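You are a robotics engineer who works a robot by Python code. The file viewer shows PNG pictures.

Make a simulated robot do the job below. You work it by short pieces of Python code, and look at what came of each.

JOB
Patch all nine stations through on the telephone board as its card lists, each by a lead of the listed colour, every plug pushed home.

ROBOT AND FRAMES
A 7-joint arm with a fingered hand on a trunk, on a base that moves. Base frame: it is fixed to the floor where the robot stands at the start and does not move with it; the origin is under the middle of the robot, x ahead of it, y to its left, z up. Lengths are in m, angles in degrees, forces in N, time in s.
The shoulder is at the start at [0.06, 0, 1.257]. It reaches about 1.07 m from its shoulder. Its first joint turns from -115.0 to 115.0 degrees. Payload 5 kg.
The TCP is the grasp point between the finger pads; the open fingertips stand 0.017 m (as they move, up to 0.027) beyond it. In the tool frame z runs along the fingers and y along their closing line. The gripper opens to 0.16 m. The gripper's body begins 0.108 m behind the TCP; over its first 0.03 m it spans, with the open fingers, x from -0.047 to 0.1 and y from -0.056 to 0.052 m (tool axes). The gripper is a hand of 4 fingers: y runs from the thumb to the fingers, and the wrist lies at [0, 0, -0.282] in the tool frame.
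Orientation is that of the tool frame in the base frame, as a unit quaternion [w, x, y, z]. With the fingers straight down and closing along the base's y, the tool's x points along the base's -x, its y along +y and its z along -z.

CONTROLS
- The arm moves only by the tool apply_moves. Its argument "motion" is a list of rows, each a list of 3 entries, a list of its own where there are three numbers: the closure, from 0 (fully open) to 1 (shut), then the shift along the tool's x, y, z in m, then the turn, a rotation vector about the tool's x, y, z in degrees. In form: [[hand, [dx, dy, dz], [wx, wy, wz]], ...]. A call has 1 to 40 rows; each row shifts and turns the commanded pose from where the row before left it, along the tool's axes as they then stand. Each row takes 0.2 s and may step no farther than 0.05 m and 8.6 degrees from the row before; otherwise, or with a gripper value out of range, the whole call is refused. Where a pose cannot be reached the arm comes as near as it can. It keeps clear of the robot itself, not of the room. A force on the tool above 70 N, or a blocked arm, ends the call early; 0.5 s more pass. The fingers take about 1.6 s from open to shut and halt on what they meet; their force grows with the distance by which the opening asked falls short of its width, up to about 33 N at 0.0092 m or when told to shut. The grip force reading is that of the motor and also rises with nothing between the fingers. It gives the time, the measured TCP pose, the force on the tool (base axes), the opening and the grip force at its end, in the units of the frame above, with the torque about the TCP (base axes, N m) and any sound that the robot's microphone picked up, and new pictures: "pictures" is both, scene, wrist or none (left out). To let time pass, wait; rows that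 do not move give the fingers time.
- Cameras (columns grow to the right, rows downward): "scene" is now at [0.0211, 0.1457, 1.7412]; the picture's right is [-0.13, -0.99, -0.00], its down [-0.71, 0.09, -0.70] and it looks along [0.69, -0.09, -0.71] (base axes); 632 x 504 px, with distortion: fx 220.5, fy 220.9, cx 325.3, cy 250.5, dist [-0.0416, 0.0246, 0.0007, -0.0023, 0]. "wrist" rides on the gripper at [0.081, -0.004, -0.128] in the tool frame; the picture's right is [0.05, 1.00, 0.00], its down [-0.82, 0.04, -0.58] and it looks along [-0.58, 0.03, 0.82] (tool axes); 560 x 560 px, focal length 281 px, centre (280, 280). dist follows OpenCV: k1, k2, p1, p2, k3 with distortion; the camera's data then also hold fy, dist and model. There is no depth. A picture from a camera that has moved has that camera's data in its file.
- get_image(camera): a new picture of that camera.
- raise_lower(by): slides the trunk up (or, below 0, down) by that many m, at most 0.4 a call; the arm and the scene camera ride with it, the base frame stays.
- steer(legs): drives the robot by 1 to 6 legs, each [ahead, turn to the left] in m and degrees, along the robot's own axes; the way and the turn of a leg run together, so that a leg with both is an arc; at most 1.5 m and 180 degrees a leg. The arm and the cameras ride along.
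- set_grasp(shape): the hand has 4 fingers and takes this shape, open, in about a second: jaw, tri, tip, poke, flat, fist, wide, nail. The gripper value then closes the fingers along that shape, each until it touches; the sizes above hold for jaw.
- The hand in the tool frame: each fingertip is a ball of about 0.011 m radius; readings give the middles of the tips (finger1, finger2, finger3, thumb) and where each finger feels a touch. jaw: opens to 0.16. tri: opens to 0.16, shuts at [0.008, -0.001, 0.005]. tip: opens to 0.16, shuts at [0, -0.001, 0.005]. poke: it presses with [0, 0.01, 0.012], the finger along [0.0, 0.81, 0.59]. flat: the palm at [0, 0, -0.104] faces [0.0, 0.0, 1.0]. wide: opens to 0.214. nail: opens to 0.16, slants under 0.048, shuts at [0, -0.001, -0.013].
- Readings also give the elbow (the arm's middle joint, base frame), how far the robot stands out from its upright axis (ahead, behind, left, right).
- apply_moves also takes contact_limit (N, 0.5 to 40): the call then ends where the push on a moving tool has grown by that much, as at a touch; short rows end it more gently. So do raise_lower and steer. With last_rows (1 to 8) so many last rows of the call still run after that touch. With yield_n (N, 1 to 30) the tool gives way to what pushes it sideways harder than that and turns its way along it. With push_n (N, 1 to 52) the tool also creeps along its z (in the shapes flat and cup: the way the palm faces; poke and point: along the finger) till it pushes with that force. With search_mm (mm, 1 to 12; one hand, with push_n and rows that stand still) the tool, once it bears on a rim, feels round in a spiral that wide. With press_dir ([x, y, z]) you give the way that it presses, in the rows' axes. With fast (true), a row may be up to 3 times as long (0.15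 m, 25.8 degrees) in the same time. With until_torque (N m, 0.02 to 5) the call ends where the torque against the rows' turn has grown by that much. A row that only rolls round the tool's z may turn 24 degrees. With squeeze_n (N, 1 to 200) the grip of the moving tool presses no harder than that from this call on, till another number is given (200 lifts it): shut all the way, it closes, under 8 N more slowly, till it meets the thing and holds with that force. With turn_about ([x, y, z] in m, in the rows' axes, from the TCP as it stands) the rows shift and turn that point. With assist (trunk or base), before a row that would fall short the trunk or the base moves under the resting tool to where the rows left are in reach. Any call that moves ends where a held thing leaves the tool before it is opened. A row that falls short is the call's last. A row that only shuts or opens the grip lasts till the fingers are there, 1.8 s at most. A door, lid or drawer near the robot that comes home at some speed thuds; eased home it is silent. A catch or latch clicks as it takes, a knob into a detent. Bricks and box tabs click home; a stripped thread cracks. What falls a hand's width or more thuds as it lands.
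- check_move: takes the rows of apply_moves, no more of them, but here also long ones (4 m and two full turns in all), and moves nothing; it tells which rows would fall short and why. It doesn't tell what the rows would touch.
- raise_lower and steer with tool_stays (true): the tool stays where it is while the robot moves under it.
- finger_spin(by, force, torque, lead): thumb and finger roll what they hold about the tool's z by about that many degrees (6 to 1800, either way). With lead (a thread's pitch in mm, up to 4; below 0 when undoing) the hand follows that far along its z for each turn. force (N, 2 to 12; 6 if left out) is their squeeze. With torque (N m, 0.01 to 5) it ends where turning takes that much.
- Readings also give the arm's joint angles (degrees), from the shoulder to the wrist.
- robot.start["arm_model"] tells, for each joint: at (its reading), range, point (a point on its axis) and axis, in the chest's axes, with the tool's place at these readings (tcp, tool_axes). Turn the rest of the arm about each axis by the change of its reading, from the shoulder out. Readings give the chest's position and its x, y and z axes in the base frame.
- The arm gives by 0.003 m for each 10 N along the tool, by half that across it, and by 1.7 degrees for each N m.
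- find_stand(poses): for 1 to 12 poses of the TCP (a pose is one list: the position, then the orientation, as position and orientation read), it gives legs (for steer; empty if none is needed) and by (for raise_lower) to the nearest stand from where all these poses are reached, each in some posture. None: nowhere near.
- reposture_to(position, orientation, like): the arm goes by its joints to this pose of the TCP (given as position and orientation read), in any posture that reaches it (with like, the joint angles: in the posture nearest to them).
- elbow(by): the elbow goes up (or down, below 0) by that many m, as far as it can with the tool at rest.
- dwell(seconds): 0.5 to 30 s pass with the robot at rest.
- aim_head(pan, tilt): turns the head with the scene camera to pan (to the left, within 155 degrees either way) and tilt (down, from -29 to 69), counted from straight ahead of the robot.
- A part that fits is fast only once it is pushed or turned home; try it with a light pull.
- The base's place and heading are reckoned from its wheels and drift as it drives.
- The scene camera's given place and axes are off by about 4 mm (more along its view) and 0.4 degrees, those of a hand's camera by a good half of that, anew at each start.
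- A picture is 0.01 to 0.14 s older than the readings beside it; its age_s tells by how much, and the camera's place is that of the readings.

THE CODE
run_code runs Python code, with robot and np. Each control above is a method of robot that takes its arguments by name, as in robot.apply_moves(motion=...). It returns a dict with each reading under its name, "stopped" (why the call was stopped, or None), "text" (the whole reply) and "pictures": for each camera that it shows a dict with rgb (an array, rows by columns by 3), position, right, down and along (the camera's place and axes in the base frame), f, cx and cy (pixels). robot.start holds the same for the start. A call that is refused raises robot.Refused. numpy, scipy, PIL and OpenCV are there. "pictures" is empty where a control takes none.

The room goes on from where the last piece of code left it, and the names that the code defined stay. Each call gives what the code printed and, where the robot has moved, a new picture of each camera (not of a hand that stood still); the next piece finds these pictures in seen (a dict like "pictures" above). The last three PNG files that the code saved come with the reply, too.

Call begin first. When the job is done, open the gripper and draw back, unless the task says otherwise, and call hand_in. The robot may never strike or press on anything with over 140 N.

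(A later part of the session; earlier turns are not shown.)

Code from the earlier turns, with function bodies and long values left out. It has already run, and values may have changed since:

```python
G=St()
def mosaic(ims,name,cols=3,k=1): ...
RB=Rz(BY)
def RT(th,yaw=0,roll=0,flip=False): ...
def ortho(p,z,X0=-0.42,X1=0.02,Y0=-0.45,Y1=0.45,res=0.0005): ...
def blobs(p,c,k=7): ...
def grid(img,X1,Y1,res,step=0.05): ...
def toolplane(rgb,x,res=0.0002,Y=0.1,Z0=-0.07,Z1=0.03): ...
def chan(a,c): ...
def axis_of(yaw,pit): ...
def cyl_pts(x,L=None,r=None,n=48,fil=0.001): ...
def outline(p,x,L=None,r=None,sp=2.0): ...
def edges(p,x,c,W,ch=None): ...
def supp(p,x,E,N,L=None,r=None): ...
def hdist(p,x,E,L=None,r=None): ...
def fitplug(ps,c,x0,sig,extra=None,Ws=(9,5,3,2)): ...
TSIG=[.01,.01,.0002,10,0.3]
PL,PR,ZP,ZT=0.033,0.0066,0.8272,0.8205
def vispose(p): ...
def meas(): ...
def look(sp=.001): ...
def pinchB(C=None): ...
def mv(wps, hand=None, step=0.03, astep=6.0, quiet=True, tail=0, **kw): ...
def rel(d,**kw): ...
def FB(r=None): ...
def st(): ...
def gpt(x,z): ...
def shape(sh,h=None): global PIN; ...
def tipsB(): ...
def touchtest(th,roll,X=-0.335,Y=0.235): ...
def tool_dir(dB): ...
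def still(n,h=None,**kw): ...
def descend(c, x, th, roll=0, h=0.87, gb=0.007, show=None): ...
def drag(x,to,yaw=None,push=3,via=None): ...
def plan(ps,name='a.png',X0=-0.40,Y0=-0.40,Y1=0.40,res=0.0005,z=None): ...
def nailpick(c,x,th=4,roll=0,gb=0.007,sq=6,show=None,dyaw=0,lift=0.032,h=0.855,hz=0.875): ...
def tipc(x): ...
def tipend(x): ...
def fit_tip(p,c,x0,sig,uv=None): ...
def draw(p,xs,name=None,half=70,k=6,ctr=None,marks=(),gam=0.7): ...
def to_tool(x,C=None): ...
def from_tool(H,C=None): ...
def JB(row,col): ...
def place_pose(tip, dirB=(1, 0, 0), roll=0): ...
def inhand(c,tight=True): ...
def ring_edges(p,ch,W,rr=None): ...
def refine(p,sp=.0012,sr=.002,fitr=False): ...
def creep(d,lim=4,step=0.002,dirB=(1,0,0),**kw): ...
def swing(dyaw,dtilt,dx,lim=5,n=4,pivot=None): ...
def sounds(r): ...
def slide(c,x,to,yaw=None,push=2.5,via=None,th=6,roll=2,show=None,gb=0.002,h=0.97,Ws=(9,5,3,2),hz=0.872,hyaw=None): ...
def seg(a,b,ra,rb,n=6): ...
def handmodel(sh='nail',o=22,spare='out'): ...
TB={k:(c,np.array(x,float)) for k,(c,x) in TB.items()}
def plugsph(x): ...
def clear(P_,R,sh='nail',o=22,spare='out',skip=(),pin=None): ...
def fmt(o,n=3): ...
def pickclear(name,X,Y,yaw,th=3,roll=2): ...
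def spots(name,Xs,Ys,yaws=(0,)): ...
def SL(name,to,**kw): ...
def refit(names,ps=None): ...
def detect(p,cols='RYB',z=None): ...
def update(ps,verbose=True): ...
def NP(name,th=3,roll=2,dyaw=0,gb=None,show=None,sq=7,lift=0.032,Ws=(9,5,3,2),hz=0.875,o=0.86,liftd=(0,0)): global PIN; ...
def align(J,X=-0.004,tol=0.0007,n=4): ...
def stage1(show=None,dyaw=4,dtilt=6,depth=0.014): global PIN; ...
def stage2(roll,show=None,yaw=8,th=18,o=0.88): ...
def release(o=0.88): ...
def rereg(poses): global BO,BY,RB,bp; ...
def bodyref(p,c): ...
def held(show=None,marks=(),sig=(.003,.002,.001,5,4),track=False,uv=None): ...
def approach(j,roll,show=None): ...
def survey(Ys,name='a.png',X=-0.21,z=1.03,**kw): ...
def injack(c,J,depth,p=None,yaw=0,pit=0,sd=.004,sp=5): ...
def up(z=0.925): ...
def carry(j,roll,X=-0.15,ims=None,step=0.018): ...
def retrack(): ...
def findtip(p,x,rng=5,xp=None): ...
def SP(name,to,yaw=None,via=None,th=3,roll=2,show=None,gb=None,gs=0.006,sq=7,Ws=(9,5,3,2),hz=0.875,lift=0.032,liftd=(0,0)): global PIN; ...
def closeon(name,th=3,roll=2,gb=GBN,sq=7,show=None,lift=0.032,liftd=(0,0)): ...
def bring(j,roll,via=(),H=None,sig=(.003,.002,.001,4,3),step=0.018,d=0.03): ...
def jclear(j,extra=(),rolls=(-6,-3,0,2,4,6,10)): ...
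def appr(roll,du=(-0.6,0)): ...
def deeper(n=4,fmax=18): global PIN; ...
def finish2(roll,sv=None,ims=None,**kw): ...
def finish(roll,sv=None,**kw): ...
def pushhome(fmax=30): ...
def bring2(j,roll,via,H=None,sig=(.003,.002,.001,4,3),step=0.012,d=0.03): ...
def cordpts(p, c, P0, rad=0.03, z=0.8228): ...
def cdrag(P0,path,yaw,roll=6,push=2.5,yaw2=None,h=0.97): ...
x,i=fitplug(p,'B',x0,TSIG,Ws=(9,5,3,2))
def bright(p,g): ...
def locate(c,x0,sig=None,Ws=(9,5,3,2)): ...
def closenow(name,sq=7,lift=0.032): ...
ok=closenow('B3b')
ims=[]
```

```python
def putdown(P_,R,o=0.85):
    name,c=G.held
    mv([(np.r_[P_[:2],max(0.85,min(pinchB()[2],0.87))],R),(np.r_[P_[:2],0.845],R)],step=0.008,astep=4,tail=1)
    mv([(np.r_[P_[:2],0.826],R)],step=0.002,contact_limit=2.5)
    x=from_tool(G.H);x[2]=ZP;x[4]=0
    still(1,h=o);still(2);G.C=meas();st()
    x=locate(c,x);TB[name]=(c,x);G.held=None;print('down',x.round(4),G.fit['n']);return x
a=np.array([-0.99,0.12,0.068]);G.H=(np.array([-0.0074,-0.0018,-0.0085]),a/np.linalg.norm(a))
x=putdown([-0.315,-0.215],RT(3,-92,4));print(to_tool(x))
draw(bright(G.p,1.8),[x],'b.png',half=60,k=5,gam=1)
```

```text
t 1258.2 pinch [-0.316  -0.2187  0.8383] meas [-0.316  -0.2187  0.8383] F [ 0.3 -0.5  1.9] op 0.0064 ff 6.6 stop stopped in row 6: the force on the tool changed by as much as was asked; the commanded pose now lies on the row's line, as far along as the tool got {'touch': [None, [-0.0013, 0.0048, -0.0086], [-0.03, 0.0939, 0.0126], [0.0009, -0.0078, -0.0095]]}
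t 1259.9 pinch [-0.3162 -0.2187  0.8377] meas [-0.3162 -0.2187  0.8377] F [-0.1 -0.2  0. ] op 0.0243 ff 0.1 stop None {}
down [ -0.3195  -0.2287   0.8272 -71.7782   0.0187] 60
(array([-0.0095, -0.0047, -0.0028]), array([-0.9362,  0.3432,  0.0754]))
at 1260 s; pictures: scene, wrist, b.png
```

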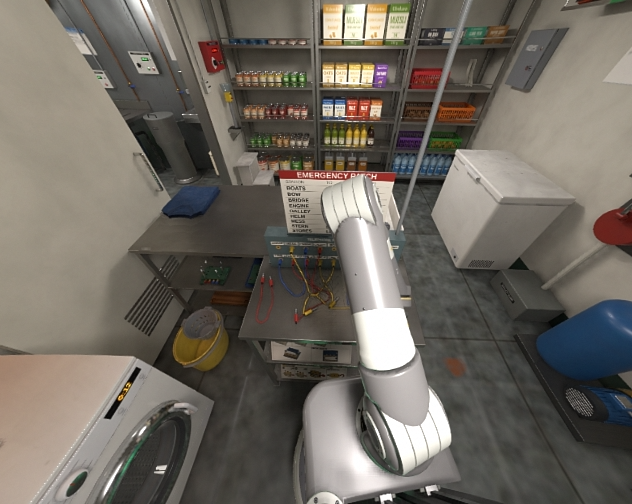

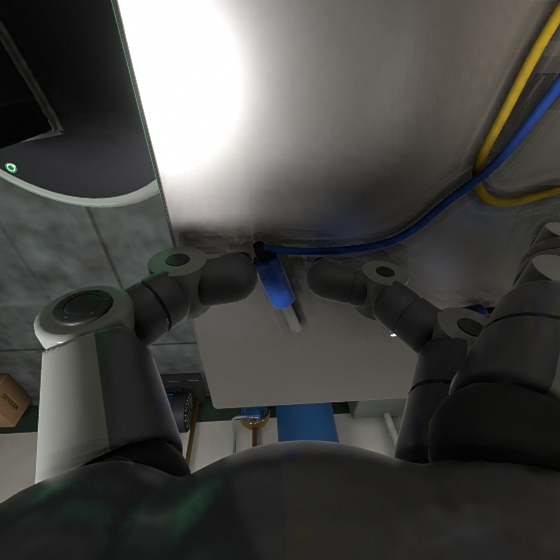

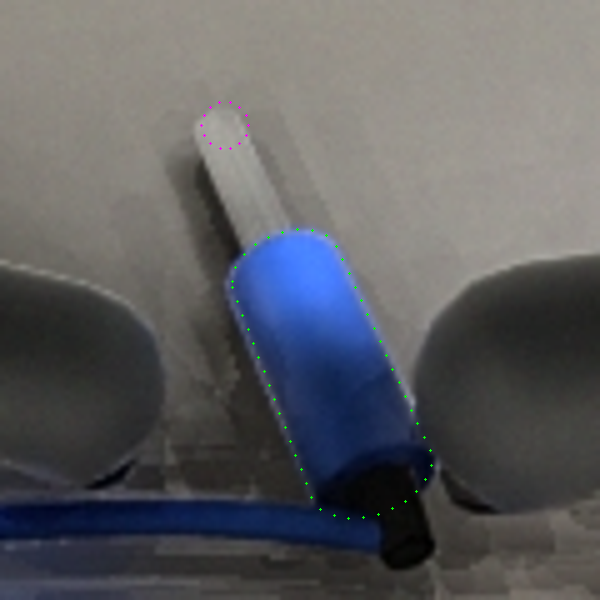

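```python
mv([(pinchB()+[0,0,0.001],RT(3,-84,3))],step=0.004,astep=3);still(6,push_n=3,press_dir=tool_dir([0,0,-1]))
x=locate('B',TB['B3b'][1]);TB['B3b']=('B',x);print(to_tool(x))
ok=closenow('B3b',lift=0.02)
a=np.array([-0.99,0.14,0.068]);G.H=(G.H[0],a/np.linalg.norm(a))
if ok:
    x=putdown([-0.318,-0.268],RT(3,-64,6));print(to_tool(x))
draw(bright(G.p,1.8),[x],'b.png',half=60,k=5,gam=1)
```

```text
(array([-0.0084, -0.0026, -0.0049]), array([-0.9058,  0.4187,  0.0646]))
t 1264.1 pinch [-0.3165 -0.2175  0.8335] meas [-0.3165 -0.2175  0.8335] F [-0.5  0.6  1.3] op 0.0132 ff 7.1 stop None {'touch': [None, [-0.0055, 0.0045, -0.0053], None, [0.0021, -0.0098, -0.0097]]}
t 1265.2 pinch [-0.3165 -0.2175  0.8535] meas [-0.3138 -0.2183  0.8547] F [-0.3  0.6  0.8] op 0.0064 ff 6.6 stop None {'touch': [None, [-0.0014, 0.0046, -0.0035], None, [-0.0012, -0.009, -0.0044]]}
t 1269.1 pinch [-0.3174 -0.2663  0.8371] meas [-0.3174 -0.2663  0.8371] F [0.7 0.7 1.3] op 0.0051 ff 6.9 stop stopped in row 6: the force on the tool changed by as much as was asked; the commanded pose now lies on the row's line, as far along as the tool got {'touch': [[0.0304, 0.0949, 0.0135], [-0.0012, 0.0041, -0.0031], None, [-0.0007, -0.0088, -0.0029]]}
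t 1270.7 pinch [-0.3174 -0.2662  0.8368] meas [-0.3174 -0.2662  0.8368] F [ 0.2 -0.5 -0. ] op 0.0236 ff 0.0 stop None {}
down [ -0.3141  -0.2778   0.8273 -63.7031   0.0504] 63
(array([-0.01  , -0.0035, -0.0018]), array([-0.9983,  0.0067,  0.0572]))
at 1271 s; pictures: scene, wrist, b.png
```

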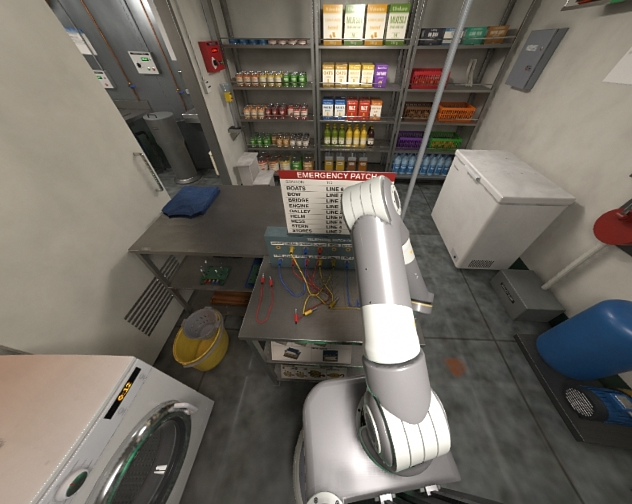

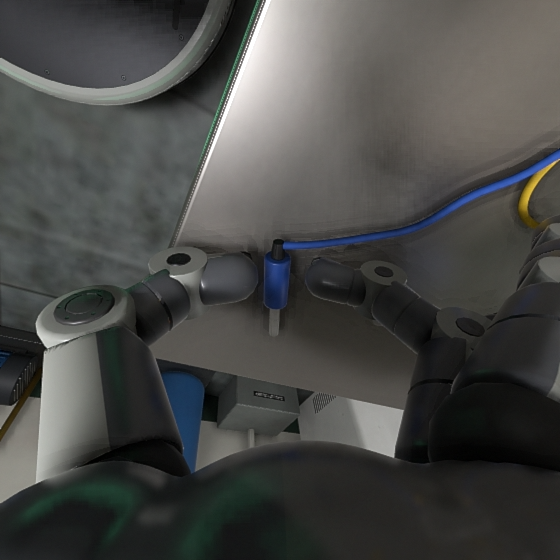

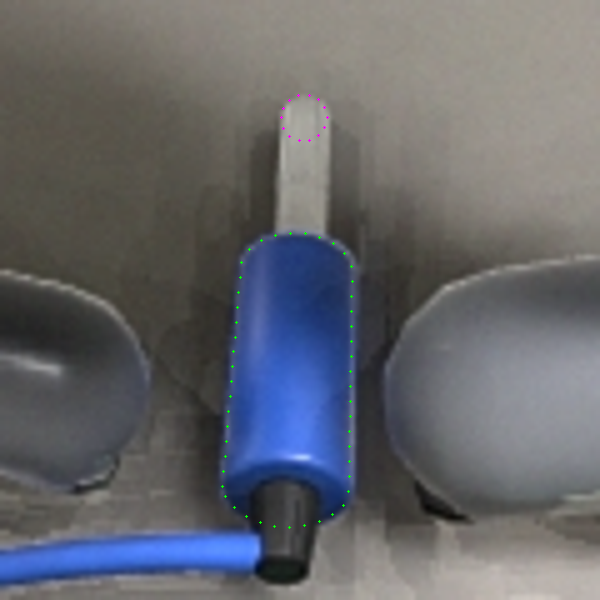

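```python
x=TB['B3b'][1];P0=pinchB()
mv([(P0+[0,0,-0.002],RT(3,x[3],2))],step=0.004,astep=2)
still(8,push_n=3.5,press_dir=tool_dir([0,0,-1]));st()
x=locate('B',x);TB['B3b']=('B',x);print(to_tool(x));ims=[draw(bright(G.p,1.8),[x],half=60,k=5,gam=1)]
ok=closeon('B3b',gb=0.0098,show=ims);print(ok)
if ok: look();ims.append(draw(bright(G.p,1.8),[from_tool(G.H)],half=60,k=5,gam=1))
mosaic(ims,'b.png',cols=3,k=0.7)
```

```text
t 1273.4 pinch [-0.3174 -0.267   0.833 ] meas [-0.3174 -0.267   0.833 ] F [-0.2 -0.1  1.9] op 0.0245 ff 0.0 stop None {'touch': [None, None, None, [0.0016, -0.0251, -0.0025]]}
(array([-0.0095, -0.0032, -0.0085]), array([-0.9989, -0.0001,  0.047 ]))
in tool [-0.0095 -0.0032 -0.0085] dx -0.0003 dyaw -0.0 z 0.8312
t 1274.9 pinch [-0.3172 -0.2669  0.8328] meas [-0.3172 -0.2669  0.8328] F [-0.  -0.5  3.2] op 0.0091 ff 7.0 stop None {'touch': [[0.031, 0.1155, 0.0023], [-0.0003, 0.005, -0.0103], None, [-0.0002, -0.0106, -0.0099]]}
t 1276.2 pinch [-0.3172 -0.2669  0.8648] meas [-0.316  -0.266   0.8639] F [-1.7 -0.2 -0.3] op 0.0074 ff 7.2 stop None {'touch': [None, [-0.0001, 0.0044, -0.0103], None, [0.0003, -0.0091, -0.0111]]}
True
at 1276 s; pictures: scene, wrist, b.png
```

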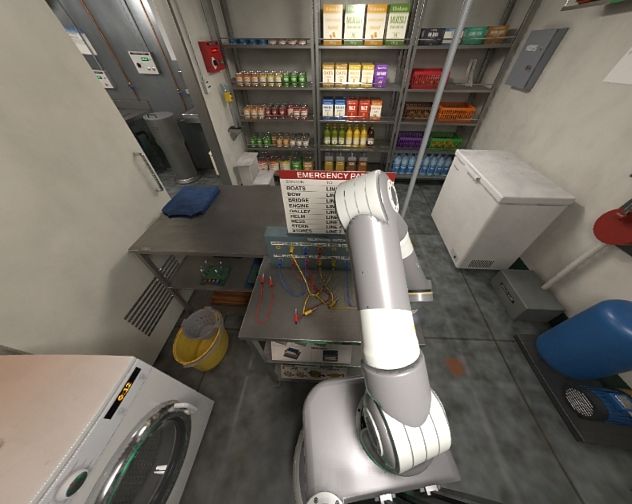

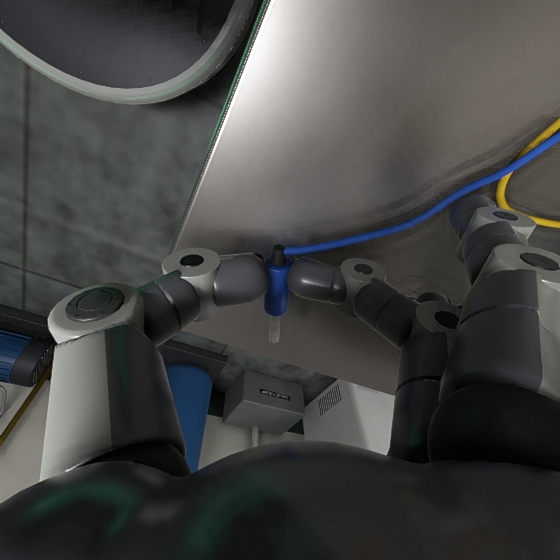

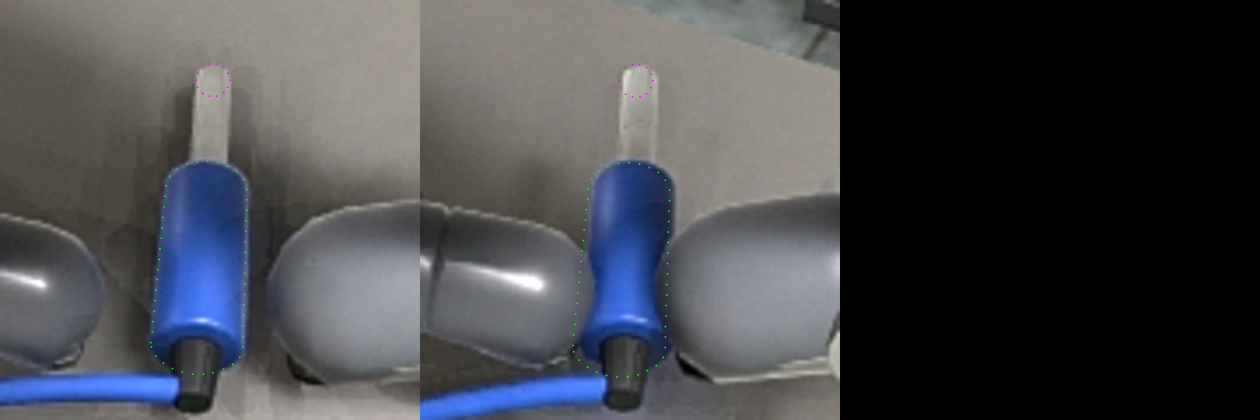

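```python
bring2((1,5),10,[([-0.31,-0.25,0.92],None),([-0.28,-0.14,0.985],RT(3,-35,6)),([-0.21,-0.04,0.99],'R'),([-0.12,0.0,0.985],'R')],H=([-0.0085,-0.0033,-0.0088],[-0.998,0.015,0.06]),step=0.016);print(G.r['joint angles'])
```

```text
t 1283.2 pinch [-0.0847  0.0013  0.9683] meas [-0.0891  0.0034  0.9662] F [ 0.6  0.  -0.4] op 0.0075 ff 6.8 stop None {'touch': [None, [0.0002, 0.0037, -0.0085], None, [-0.0004, -0.009, -0.0103]]}
tip offset px -0.5 -0.75
in hand [-0.0813  0.0036  0.9635  0.0481 -1.2946] n 49 0.24 q 1.59 rings 4 H [-0.0083 -0.0037 -0.0093] [-0.997  0.012  0.079] op 0.0075
[-28.7, 45.8, -40.4, 99.3, -112.5, -58.8, 79.2]
at 1283 s; pictures: scene, wrist, b.png
```

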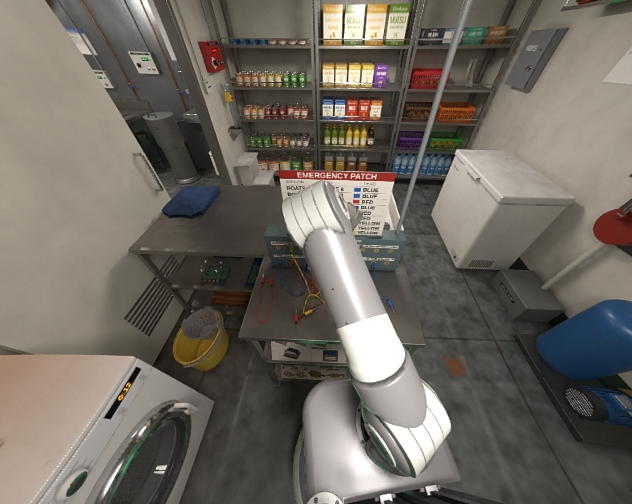

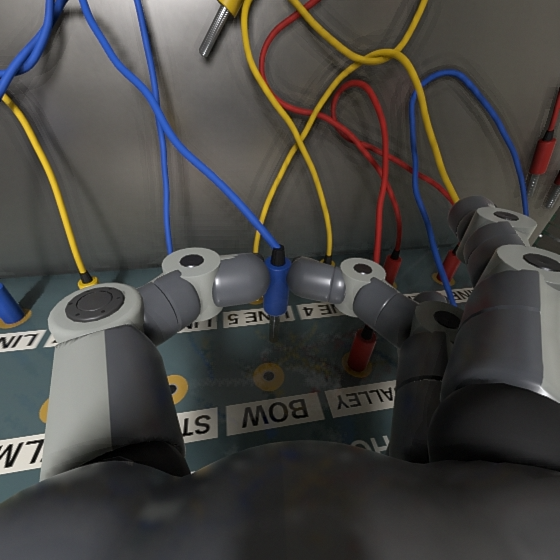

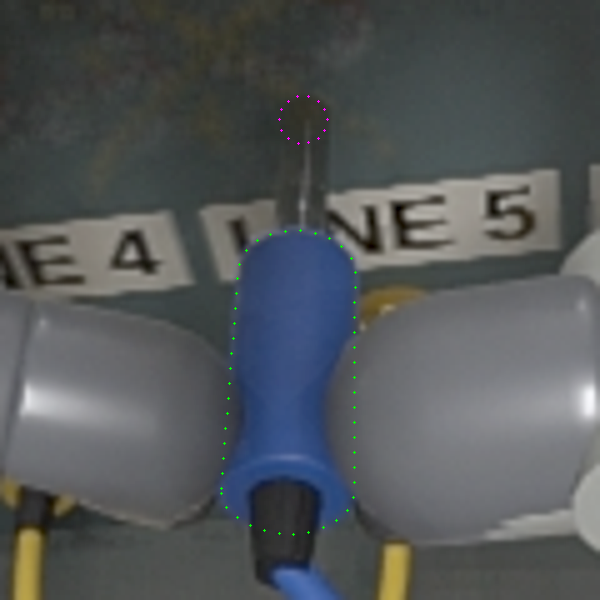

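```python
appr(10,du=(-0.4,0.2))
```

```text
in hand [-0.0815  0.0036  0.9637 -0.2847 -1.1899] n 49 0.17 q 0.0 rings 4 H [-0.0081 -0.0037 -0.0095] [-0.997  0.007  0.076] op 0.0075
body shift px [ 0.   0.   0.  -0.1] n 50
tip [-0.0068 -0.0014  0.9653] J [0.     0.     0.9646] rings 7 79
[[0.0302, 0.0936, 0.0046], [0.0001, 0.0125, -0.0123], [-0.0298, 0.0951, 0.0049], [0.0005, -0.0189, -0.014]] [-26.6, 47.9, -40.0, 94.7, -112.0, -60.0, 79.9] [ 0.4  0.2 -0.3]
at 1285 s; pictures: scene, wrist, b.png
```

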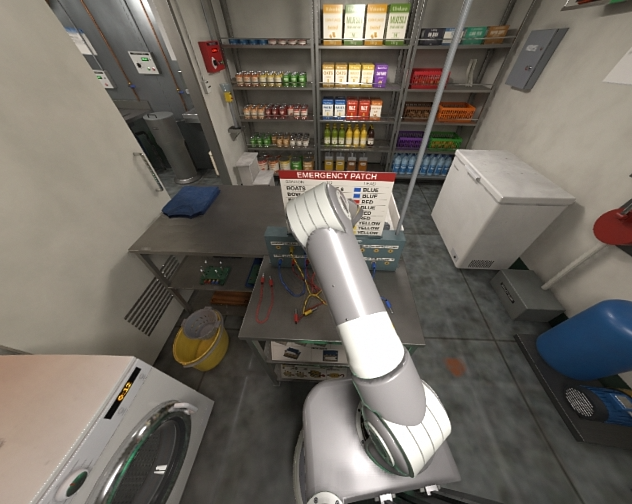

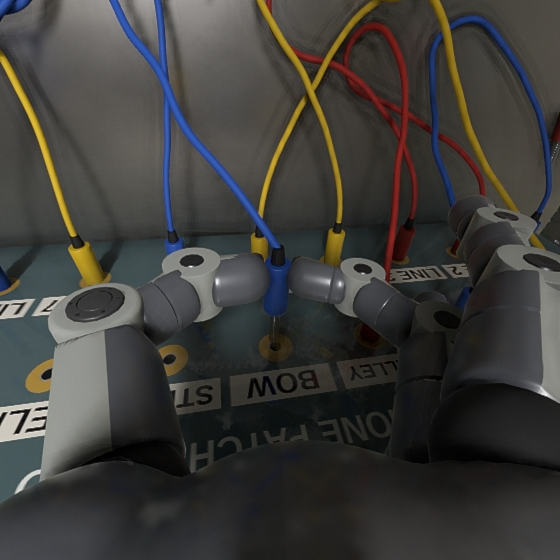

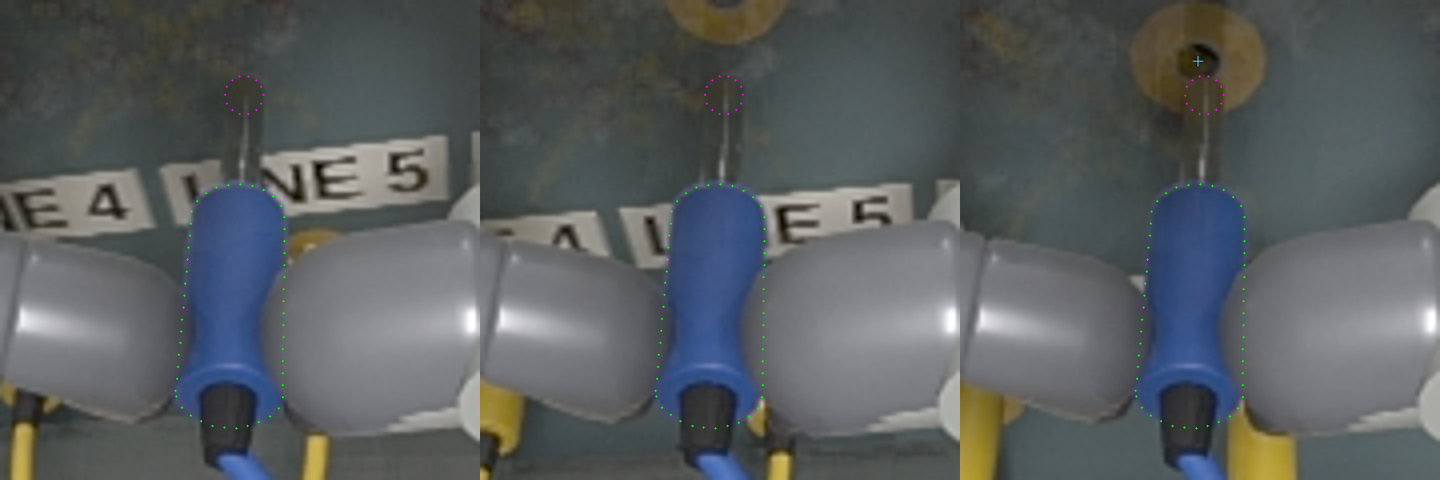

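```python
finish(10,[0.1,-0.2])
```

```text
aligned [-3.7  0.2  0. ] [-0.1  0.2] rings 7 3
fed [ 6.4 -0.   0.2] F [0.7 0.1 0.6] [None, [0.0003, 0.0045, -0.0085], None, [0.0002, -0.0091, -0.0099]]
t 1292.0 pinch [-0.0381  0.0015  0.9638] meas [-0.0437  0.0018  0.9647] F [-13.4  -2.9  -0.2] op 0.0054 ff 14.9 stop None {'touch': [None, [0.0014, 0.0037, -0.0086], None, [-0.0032, -0.008, -0.0073]]}
in jack: depth 8.3 yaw -0.3 pitch 0.0 n 39 0.28 pinch [-0.0432  0.0014  0.9644]
in jack: depth 8.6 yaw 0.1 pitch 0.0 n 37 0.28 pinch [-0.0434  0.0014  0.9681]
[-13.4  -2.    0.7] [None, [0.0013, 0.0034, -0.0073], None, [-0.0026, -0.0081, -0.0054]] 0.0051
in jack: depth 9.1 yaw 0.3 pitch 0.0 n 38 0.31 pinch [-0.0426  0.0012  0.9683]
[-16.1  -2.3   1.4] [None, [0.0017, 0.0041, -0.0069], None, [-0.0031, -0.0091, -0.006]] 0.0051
in jack: depth 9.4 yaw 0.5 pitch 0.1 n 40 0.24 pinch [-0.0421  0.0011  0.9684]
[-16.1  -2.2   1.5] [None, [0.0022, 0.0035, -0.0073], None, [-0.0032, -0.009, -0.0062]] 0.005
in jack: depth 9.6 yaw 0.8 pitch 0.1 n 39 0.24 pinch [-0.041   0.0009  0.9682]
[-18.1  -1.6   3.8] [None, [0.002, 0.0037, -0.0072], None, [-0.0037, -0.0084, -0.0057]] 0.0051
at 1295 s; pictures: scene, wrist, b.png
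```

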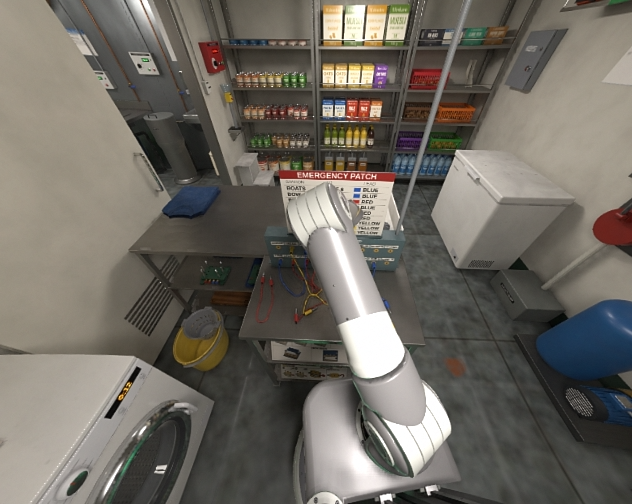

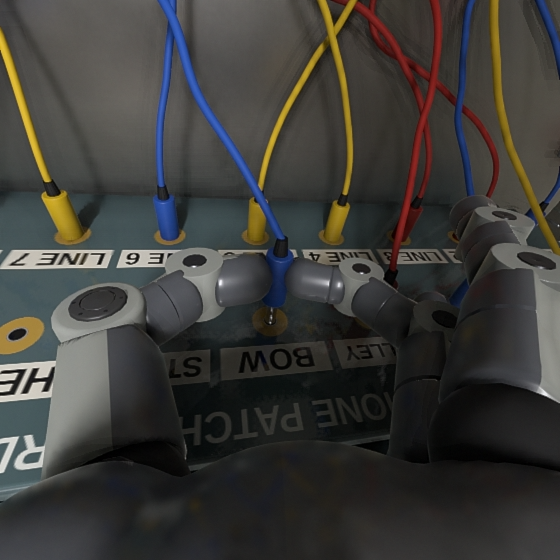

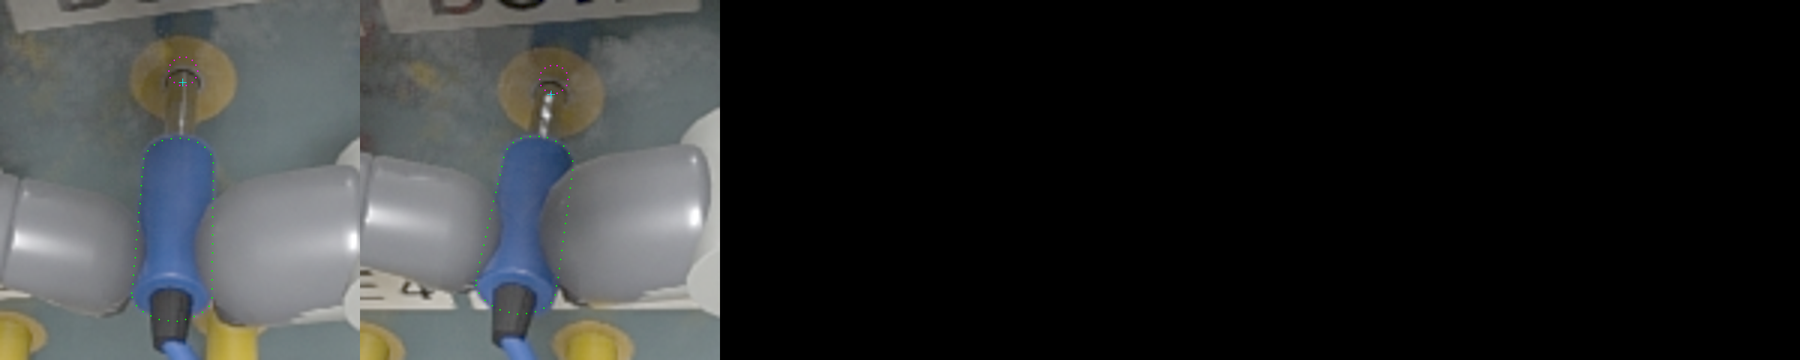

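```python
finish2(10,[0.1,-0.2])
```

```text
in jack: depth 10.7 yaw 0.4 pitch 0.0 n 54 0.23 pinch [-0.0417  0.0011  0.9692]
at boot [-0.2  0.5  0. ] rings 9 F [-0.  -0.4 -0.4] None
t 1302.8 pinch [-0.0594  0.0005  0.965 ] meas [-0.0608  0.0002  0.9651] F [-0.7 -0.4  0.1] op 0.0014 ff 21.6 stop None {'touch': [None, [-0.0001, 0.0011, -0.0127], None, [-0.0045, -0.0071, -0.0111]]}
push -58.5:-4 -53.8:-3 -53.4:-7 -52.8:-9 -53.1:-14 -50.8:-16 -46.0:-12 -44.7:-13 -42.3:-12*snap -40.9:-17 -39.9:-17 F [-17.3  -1.3   1.8] op 0.0014 [None, [0.0002, 0.0026, -0.0122], None, [-0.0066, -0.0074, -0.0119]]
HOME (1, 5) ('B3b', 'B')
unmatched B [  -0.206   -0.233 -163.362] 41
seen ['R3a', 'Y1a', 'Y3a']
at 1319 s; pictures: scene, wrist, b.png, a.png
```

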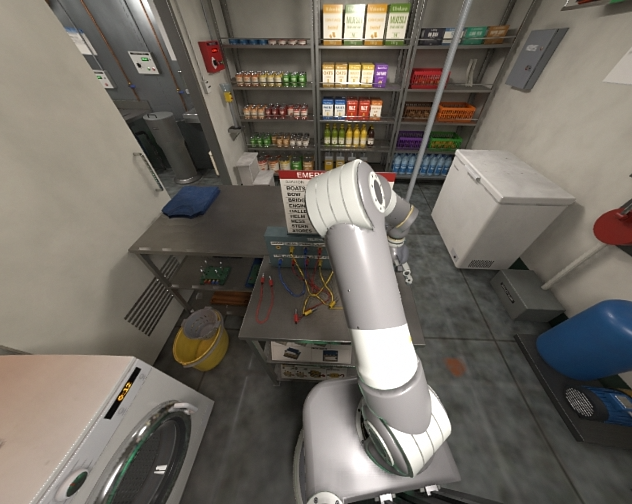

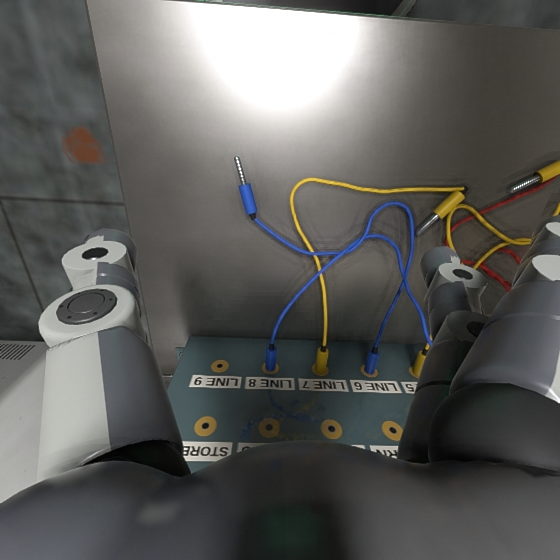

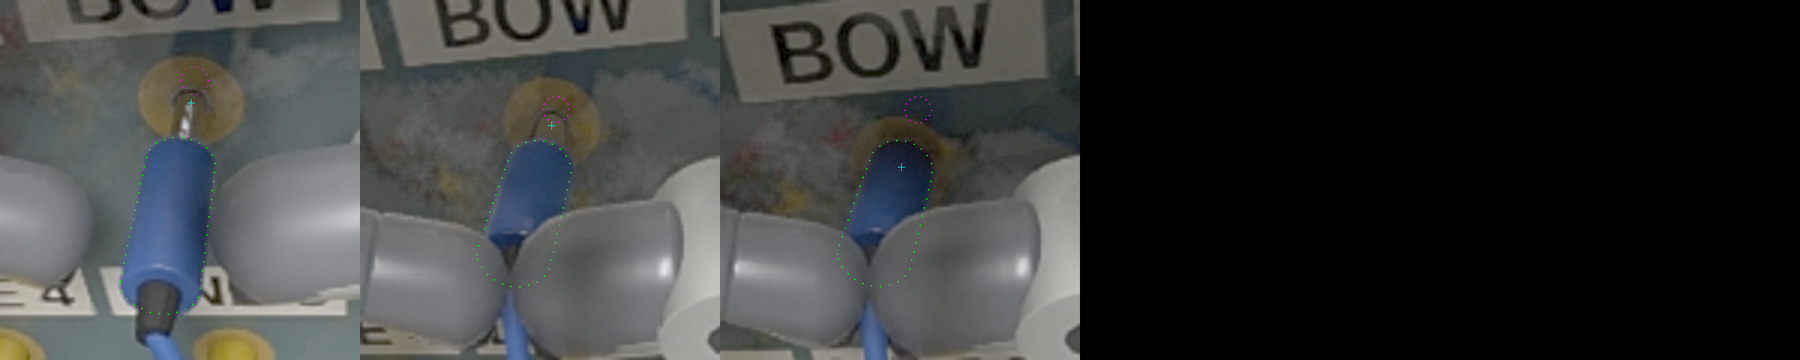

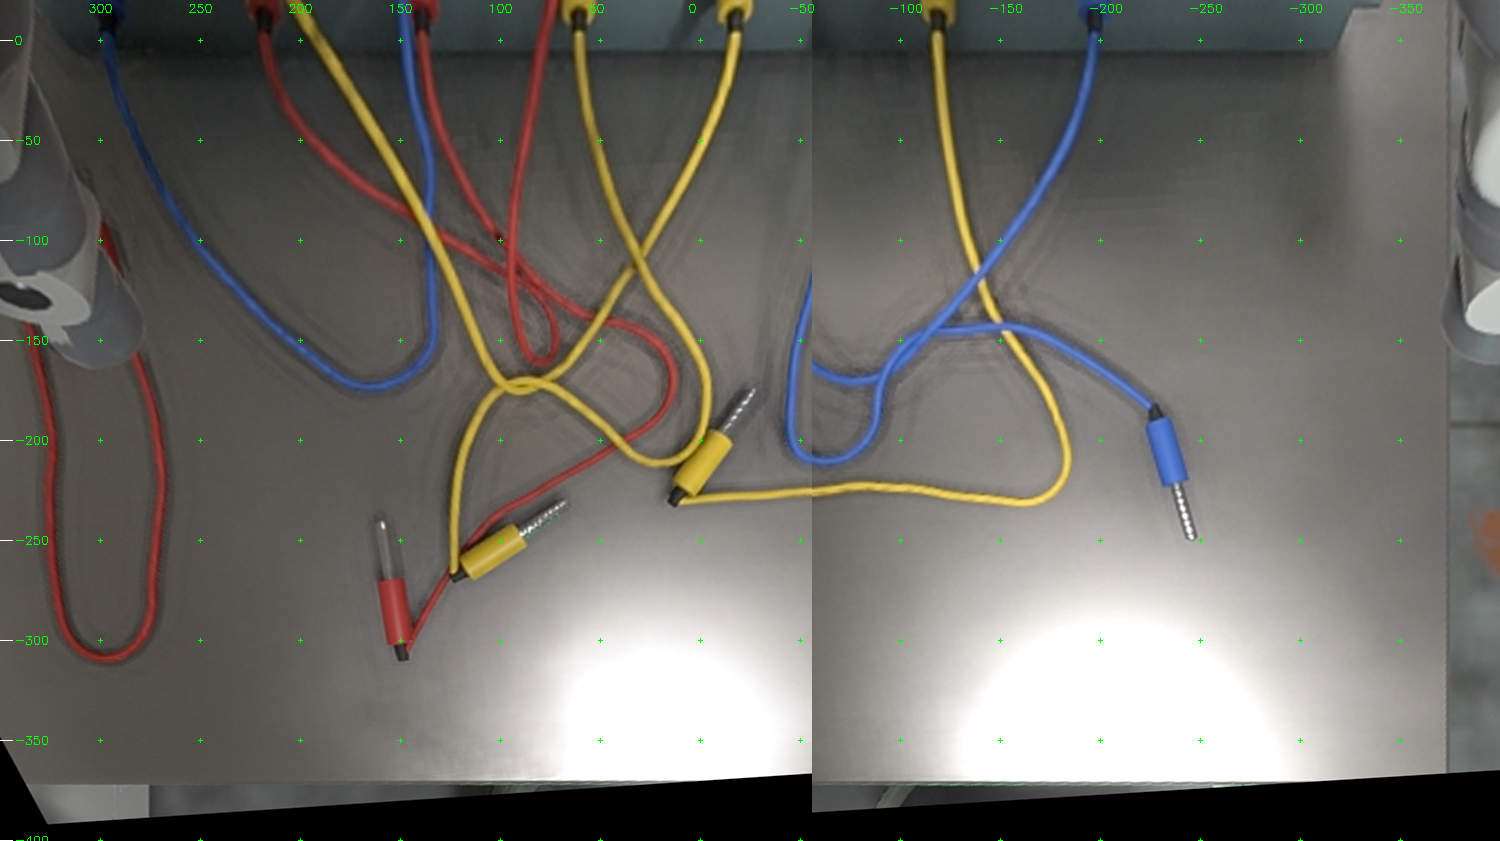

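```python
TB['B2b']=('B',np.array([-0.206,-0.233,ZP,-163,0]));print(TB['Y1a'])
shape('tip')
mv([([-0.26,0.0,1.0],RT(0,60,0)),([-0.26,0.108,0.93],RT(4,122,2))],hand=0.7,step=0.035,tail=1);print(G.r['joint angles']);look()
ims=[]
xn=SL('Y1a',[-0.315,0.055],yaw=-172,hyaw=122,th=4,via=[[-0.28,0.09]],show=ims,Ws=(9,5,3,2))
mosaic(ims,'b.png',cols=2);print(G.r['joint angles'])
```

```text
('Y', array([ -0.2559,   0.104 ,   0.8272, -56.9994,   0.0015]))
OFF by [-0.0038 -0.0061  0.0009]
[-36.8, 32.8, -22.2, 116.6, -142.3, -44.0, -14.3]
plug [ -0.2621   0.1042   0.8272 -57.4319  -0.0061] 48 0.24 rings 0
t 1329.0 pinch [-0.2628  0.1064  0.8391] meas [-0.2628  0.1064  0.8391] F [ 0.2 -0.5  1.4] op 0.0053 ff 0.1 stop stopped in row 8: the force on the tool changed by as much as was asked; the commanded pose now lies on the row's line, as far along as the tool got {'touch': [None, None, None, [0.0002, -0.0063, 0.0112]]}
OFF by [ 0.0041  0.0061 -0.001 ]
t 1340.3 pinch [-0.3094  0.0624  0.8379] meas [-0.3094  0.0624  0.8379] F [1.4 0.3 2.7] op 0.0058 ff 0.1 stop None {'touch': [None, [-0.0002, 0.0045, 0.0116], None, [0.0021, -0.006, 0.0109]]}
now [  -0.315     0.055     0.8272 -172.        0.    ] 0 9
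[-49.4, 36.8, -33.7, 133.2, -109.7, -25.0, 59.4]
at 1342 s; pictures: scene, wrist, b.png
```

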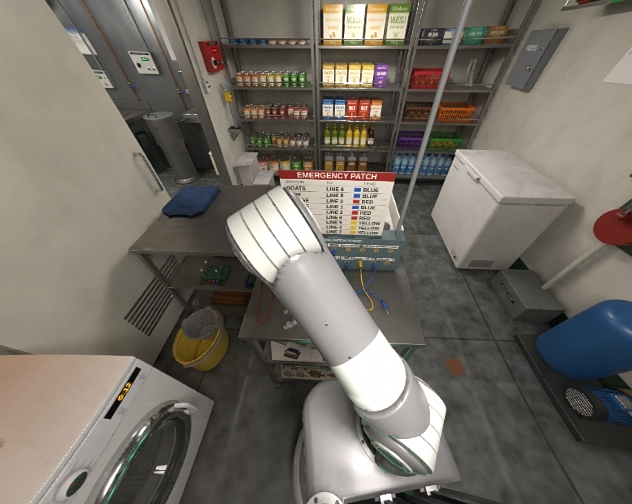

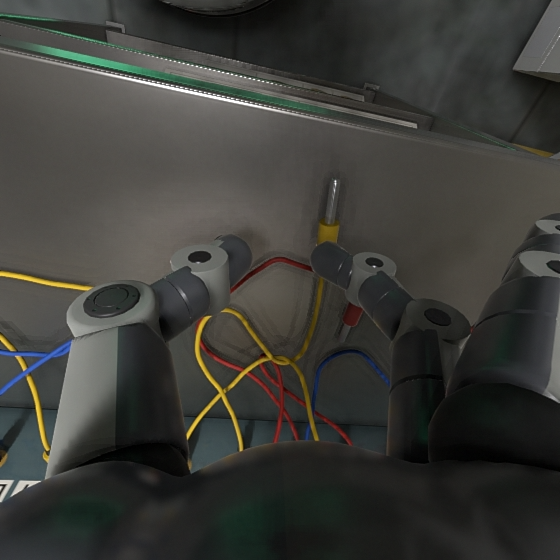

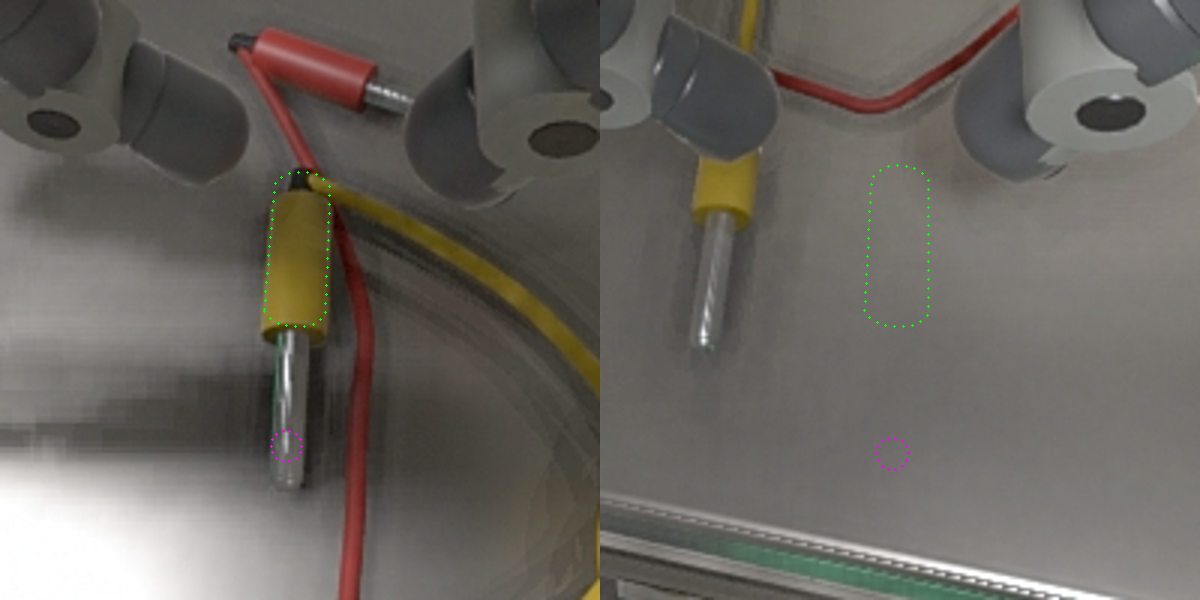

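```python
up(0.95);survey([0.06],X=-0.24)
```

```text
at 1345 s; pictures: scene, wrist, a.png
```

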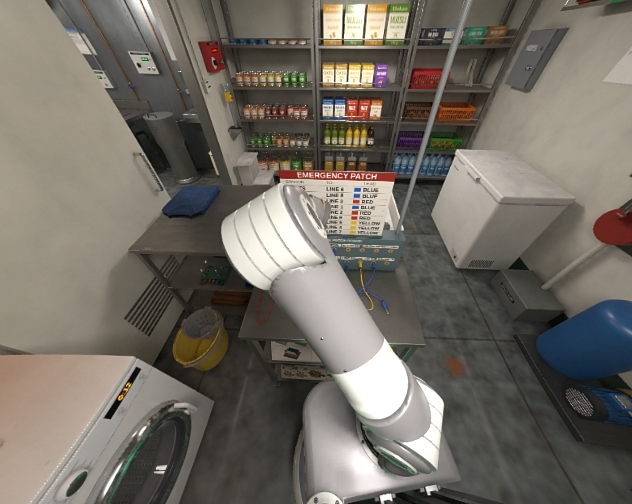

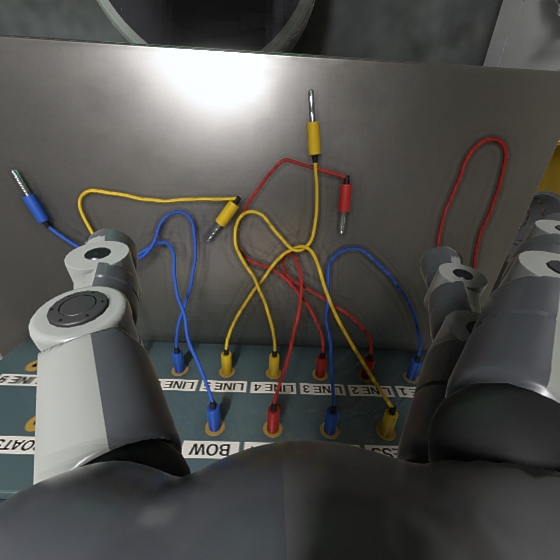

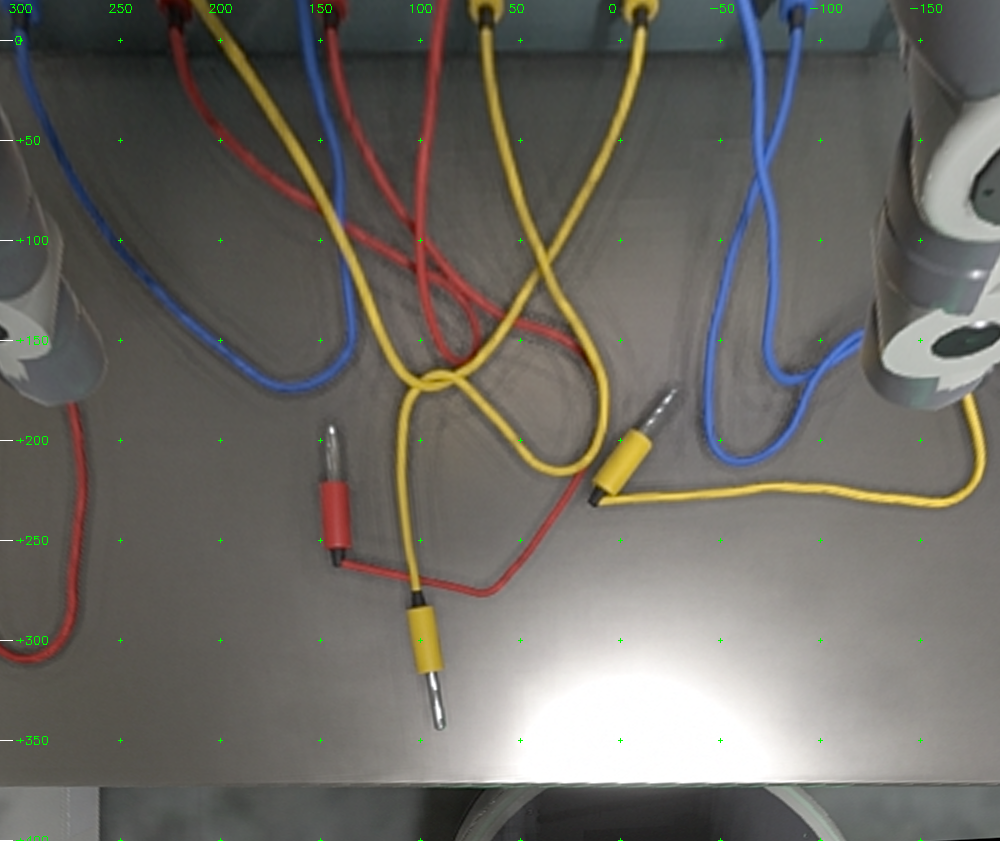

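```python
TB['Y1a']=('Y',np.array([-0.299,0.097,ZP,189,0]));TB['R3a']=('R',np.array([-0.237,0.142,ZP,2,0]))
print(fmt(pickclear('Y1a',-0.315,0.094,189)))
shape('nail')
mv([([-0.28,0.08,1.0],RT(0,90,0)),([-0.293,0.097,0.93],RT(3,189,2))],hand=0.7,step=0.035,tail=2);print(G.r['joint angles'])
x=locate('Y',TB['Y1a'][1],Ws=(14,9,5,3,2));print(x,G.fit['n']);draw(G.p,[x],'b.png',half=90,k=4)
```

```text
[(21, 'f1', 'Y3a'), (26, 'f1', 'Y3a'), (34, 'thumb', 'R3a')]
OFF by [ 0.     -0.0097 -0.0004]
[-43.9, 33.5, -26.1, 121.7, -144.9, -39.0, -79.2]
[ -0.3038   0.0966   0.8272 189.5388  -0.0012] 19
at 1353 s; pictures: scene, wrist, b.png
```

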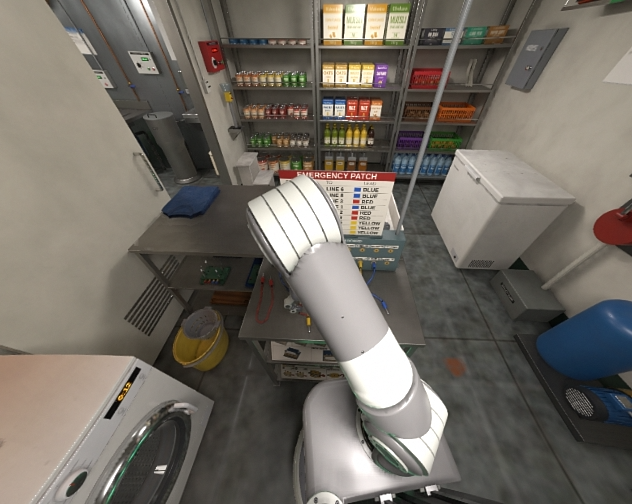

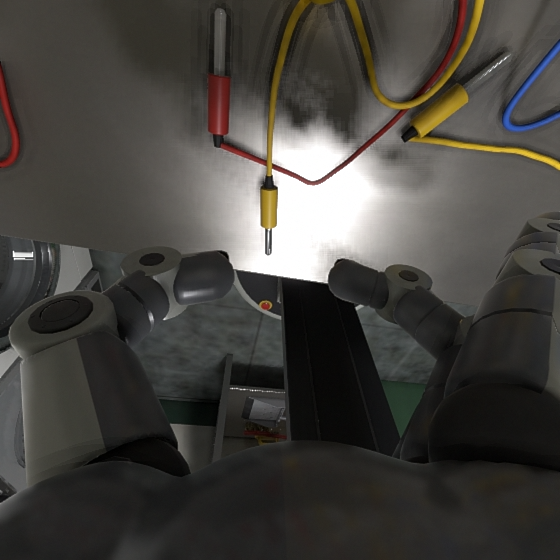

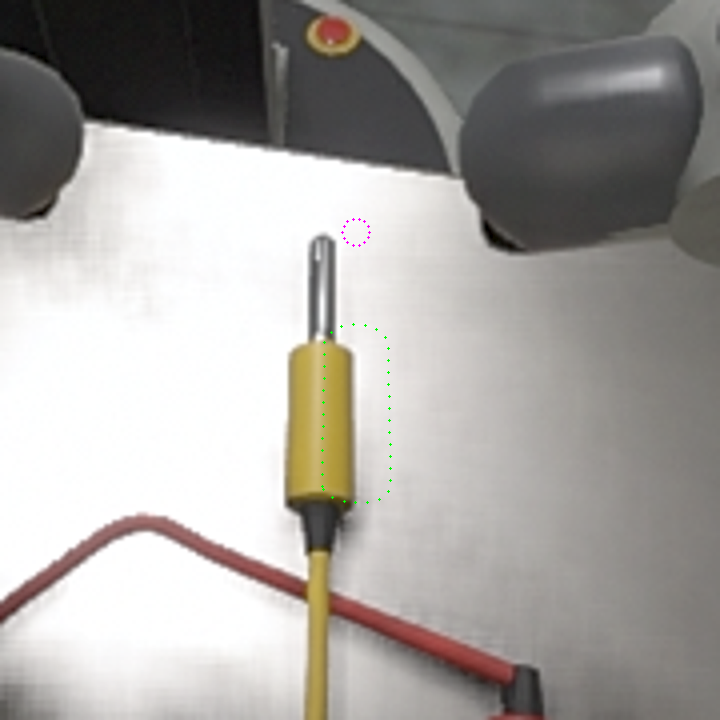

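```python
def locate(c,x0,sig=None,Ws=(9,5,3,2)):
    p=look();x0=np.array(x0,float);sig=sig or TSIG
    x,i=fitplug(p,c,x0,sig,Ws=Ws);best=(i['n'],x,i)
    if i['n']<56:
        a=axis_of(x0[3],0);b=np.array([-a[1],a[0],0])
        for q in (p,bright(p,2.2)):
            for db in (0,-0.007,0.007,-0.014,0.014):
                for da in (0,-0.005,0.005):
                    if best[0]>=56: break
                    y=x0.copy();y[:3]+=da*a+db*b;y[3]=best[1][3] if best[0]>35 else y[3]
                    x,i=fitplug(q,c,y,sig,Ws=Ws)
                    if i['n']>best[0] and i['med']<0.45: best=(i['n'],x,i)
    G.fit=best[2]
    return best[1]
x=locate('Y',TB['Y1a'][1]);print(x,G.fit['n']);TB['Y1a']=('Y',x);ims=[draw(G.p,[x],half=60,k=5)]
if G.fit['n']>38:
    ok=SP('Y1a',(x[:3]+0.014*axis_of(x[3],0))[:2],show=ims);print(ok)
    if ok: look();ims.append(draw(bright(G.p,1.5),[from_tool(G.H)],half=60,k=5,gam=1))
mosaic(ims,'b.png',cols=5,k=0.6)
```

```text
[ -0.2994   0.0902   0.8272 189.9316  -0.0181] 50
plug [ -0.2994   0.0914   0.8271 189.2493  -0.0329] 57 0.42 rings 0
t 1358.3 pinch [-0.291   0.0932  0.8383] meas [-0.291   0.0932  0.8383] F [ 0.2 -0.4 -0.2] op 0.0062 ff 0.0 stop stopped in row 10: the force on the tool changed by as much as was asked; the commanded pose now lies on the row's line, as far along as the tool got {'touch': [None, [0.0002, 0.006, -0.0056], None, [0.0011, -0.0059, -0.0044]]}
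t 1359.1 pinch [-0.291   0.0925  0.8371] meas [-0.291   0.0925  0.8371] F [-0.1 -0.4  1.8] op 0.0073 ff 0.1 stop None {'touch': [None, [-0.0016, 0.0067, -0.0052], None, [-0.0002, -0.0072, -0.004]]}
t 1360.4 pinch [-0.3039  0.0897  0.8368] meas [-0.3039  0.0897  0.8368] F [ 1.5 -0.5  2.6] op 0.0057 ff 0.1 stop None {'touch': [None, [-0.0018, 0.0066, -0.0046], None, [-0.0015, -0.0057, -0.0047]]}
t 1362.7 pinch [-0.3053  0.0887  0.8331] meas [-0.3053  0.0887  0.8331] F [-0.1  0.1  1.2] op 0.0196 ff 0.0 stop None {'touch': [None, [0.0057, 0.0138, -0.0007], None, [0.0004, -0.0236, -0.0013]]}
now [ -0.3035   0.0888   0.8271 189.1429  -0.0039] 68 0.34
in tool [ 0.0021 -0.0024 -0.0071] dx -0.0126 dyaw -0.2 z 0.8329
in tool [-0.01   -0.0022 -0.0067] dx -0.0005 dyaw 0.6 z 0.8325
t 1366.8 pinch [-0.2922  0.0905  0.8316] meas [-0.2922  0.0905  0.8316] F [ 0.3 -0.1  3.4] op 0.0094 ff 7.2 stop None {'touch': [[0.0312, 0.1156, 0.0015], [0.0001, 0.0047, -0.0095], None, [0.0002, -0.0088, -0.0099]]}
t 1368.1 pinch [-0.2922  0.0905  0.8636] meas [-0.2934  0.0906  0.8635] F [ 0.4 -0.  -0.8] op 0.0072 ff 7.0 stop None {'touch': [None, [-0.0001, 0.0054, -0.0087], None, [-0.0001, -0.008, -0.011]]}
True
at 1368 s; pictures: scene, wrist, b.png
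```

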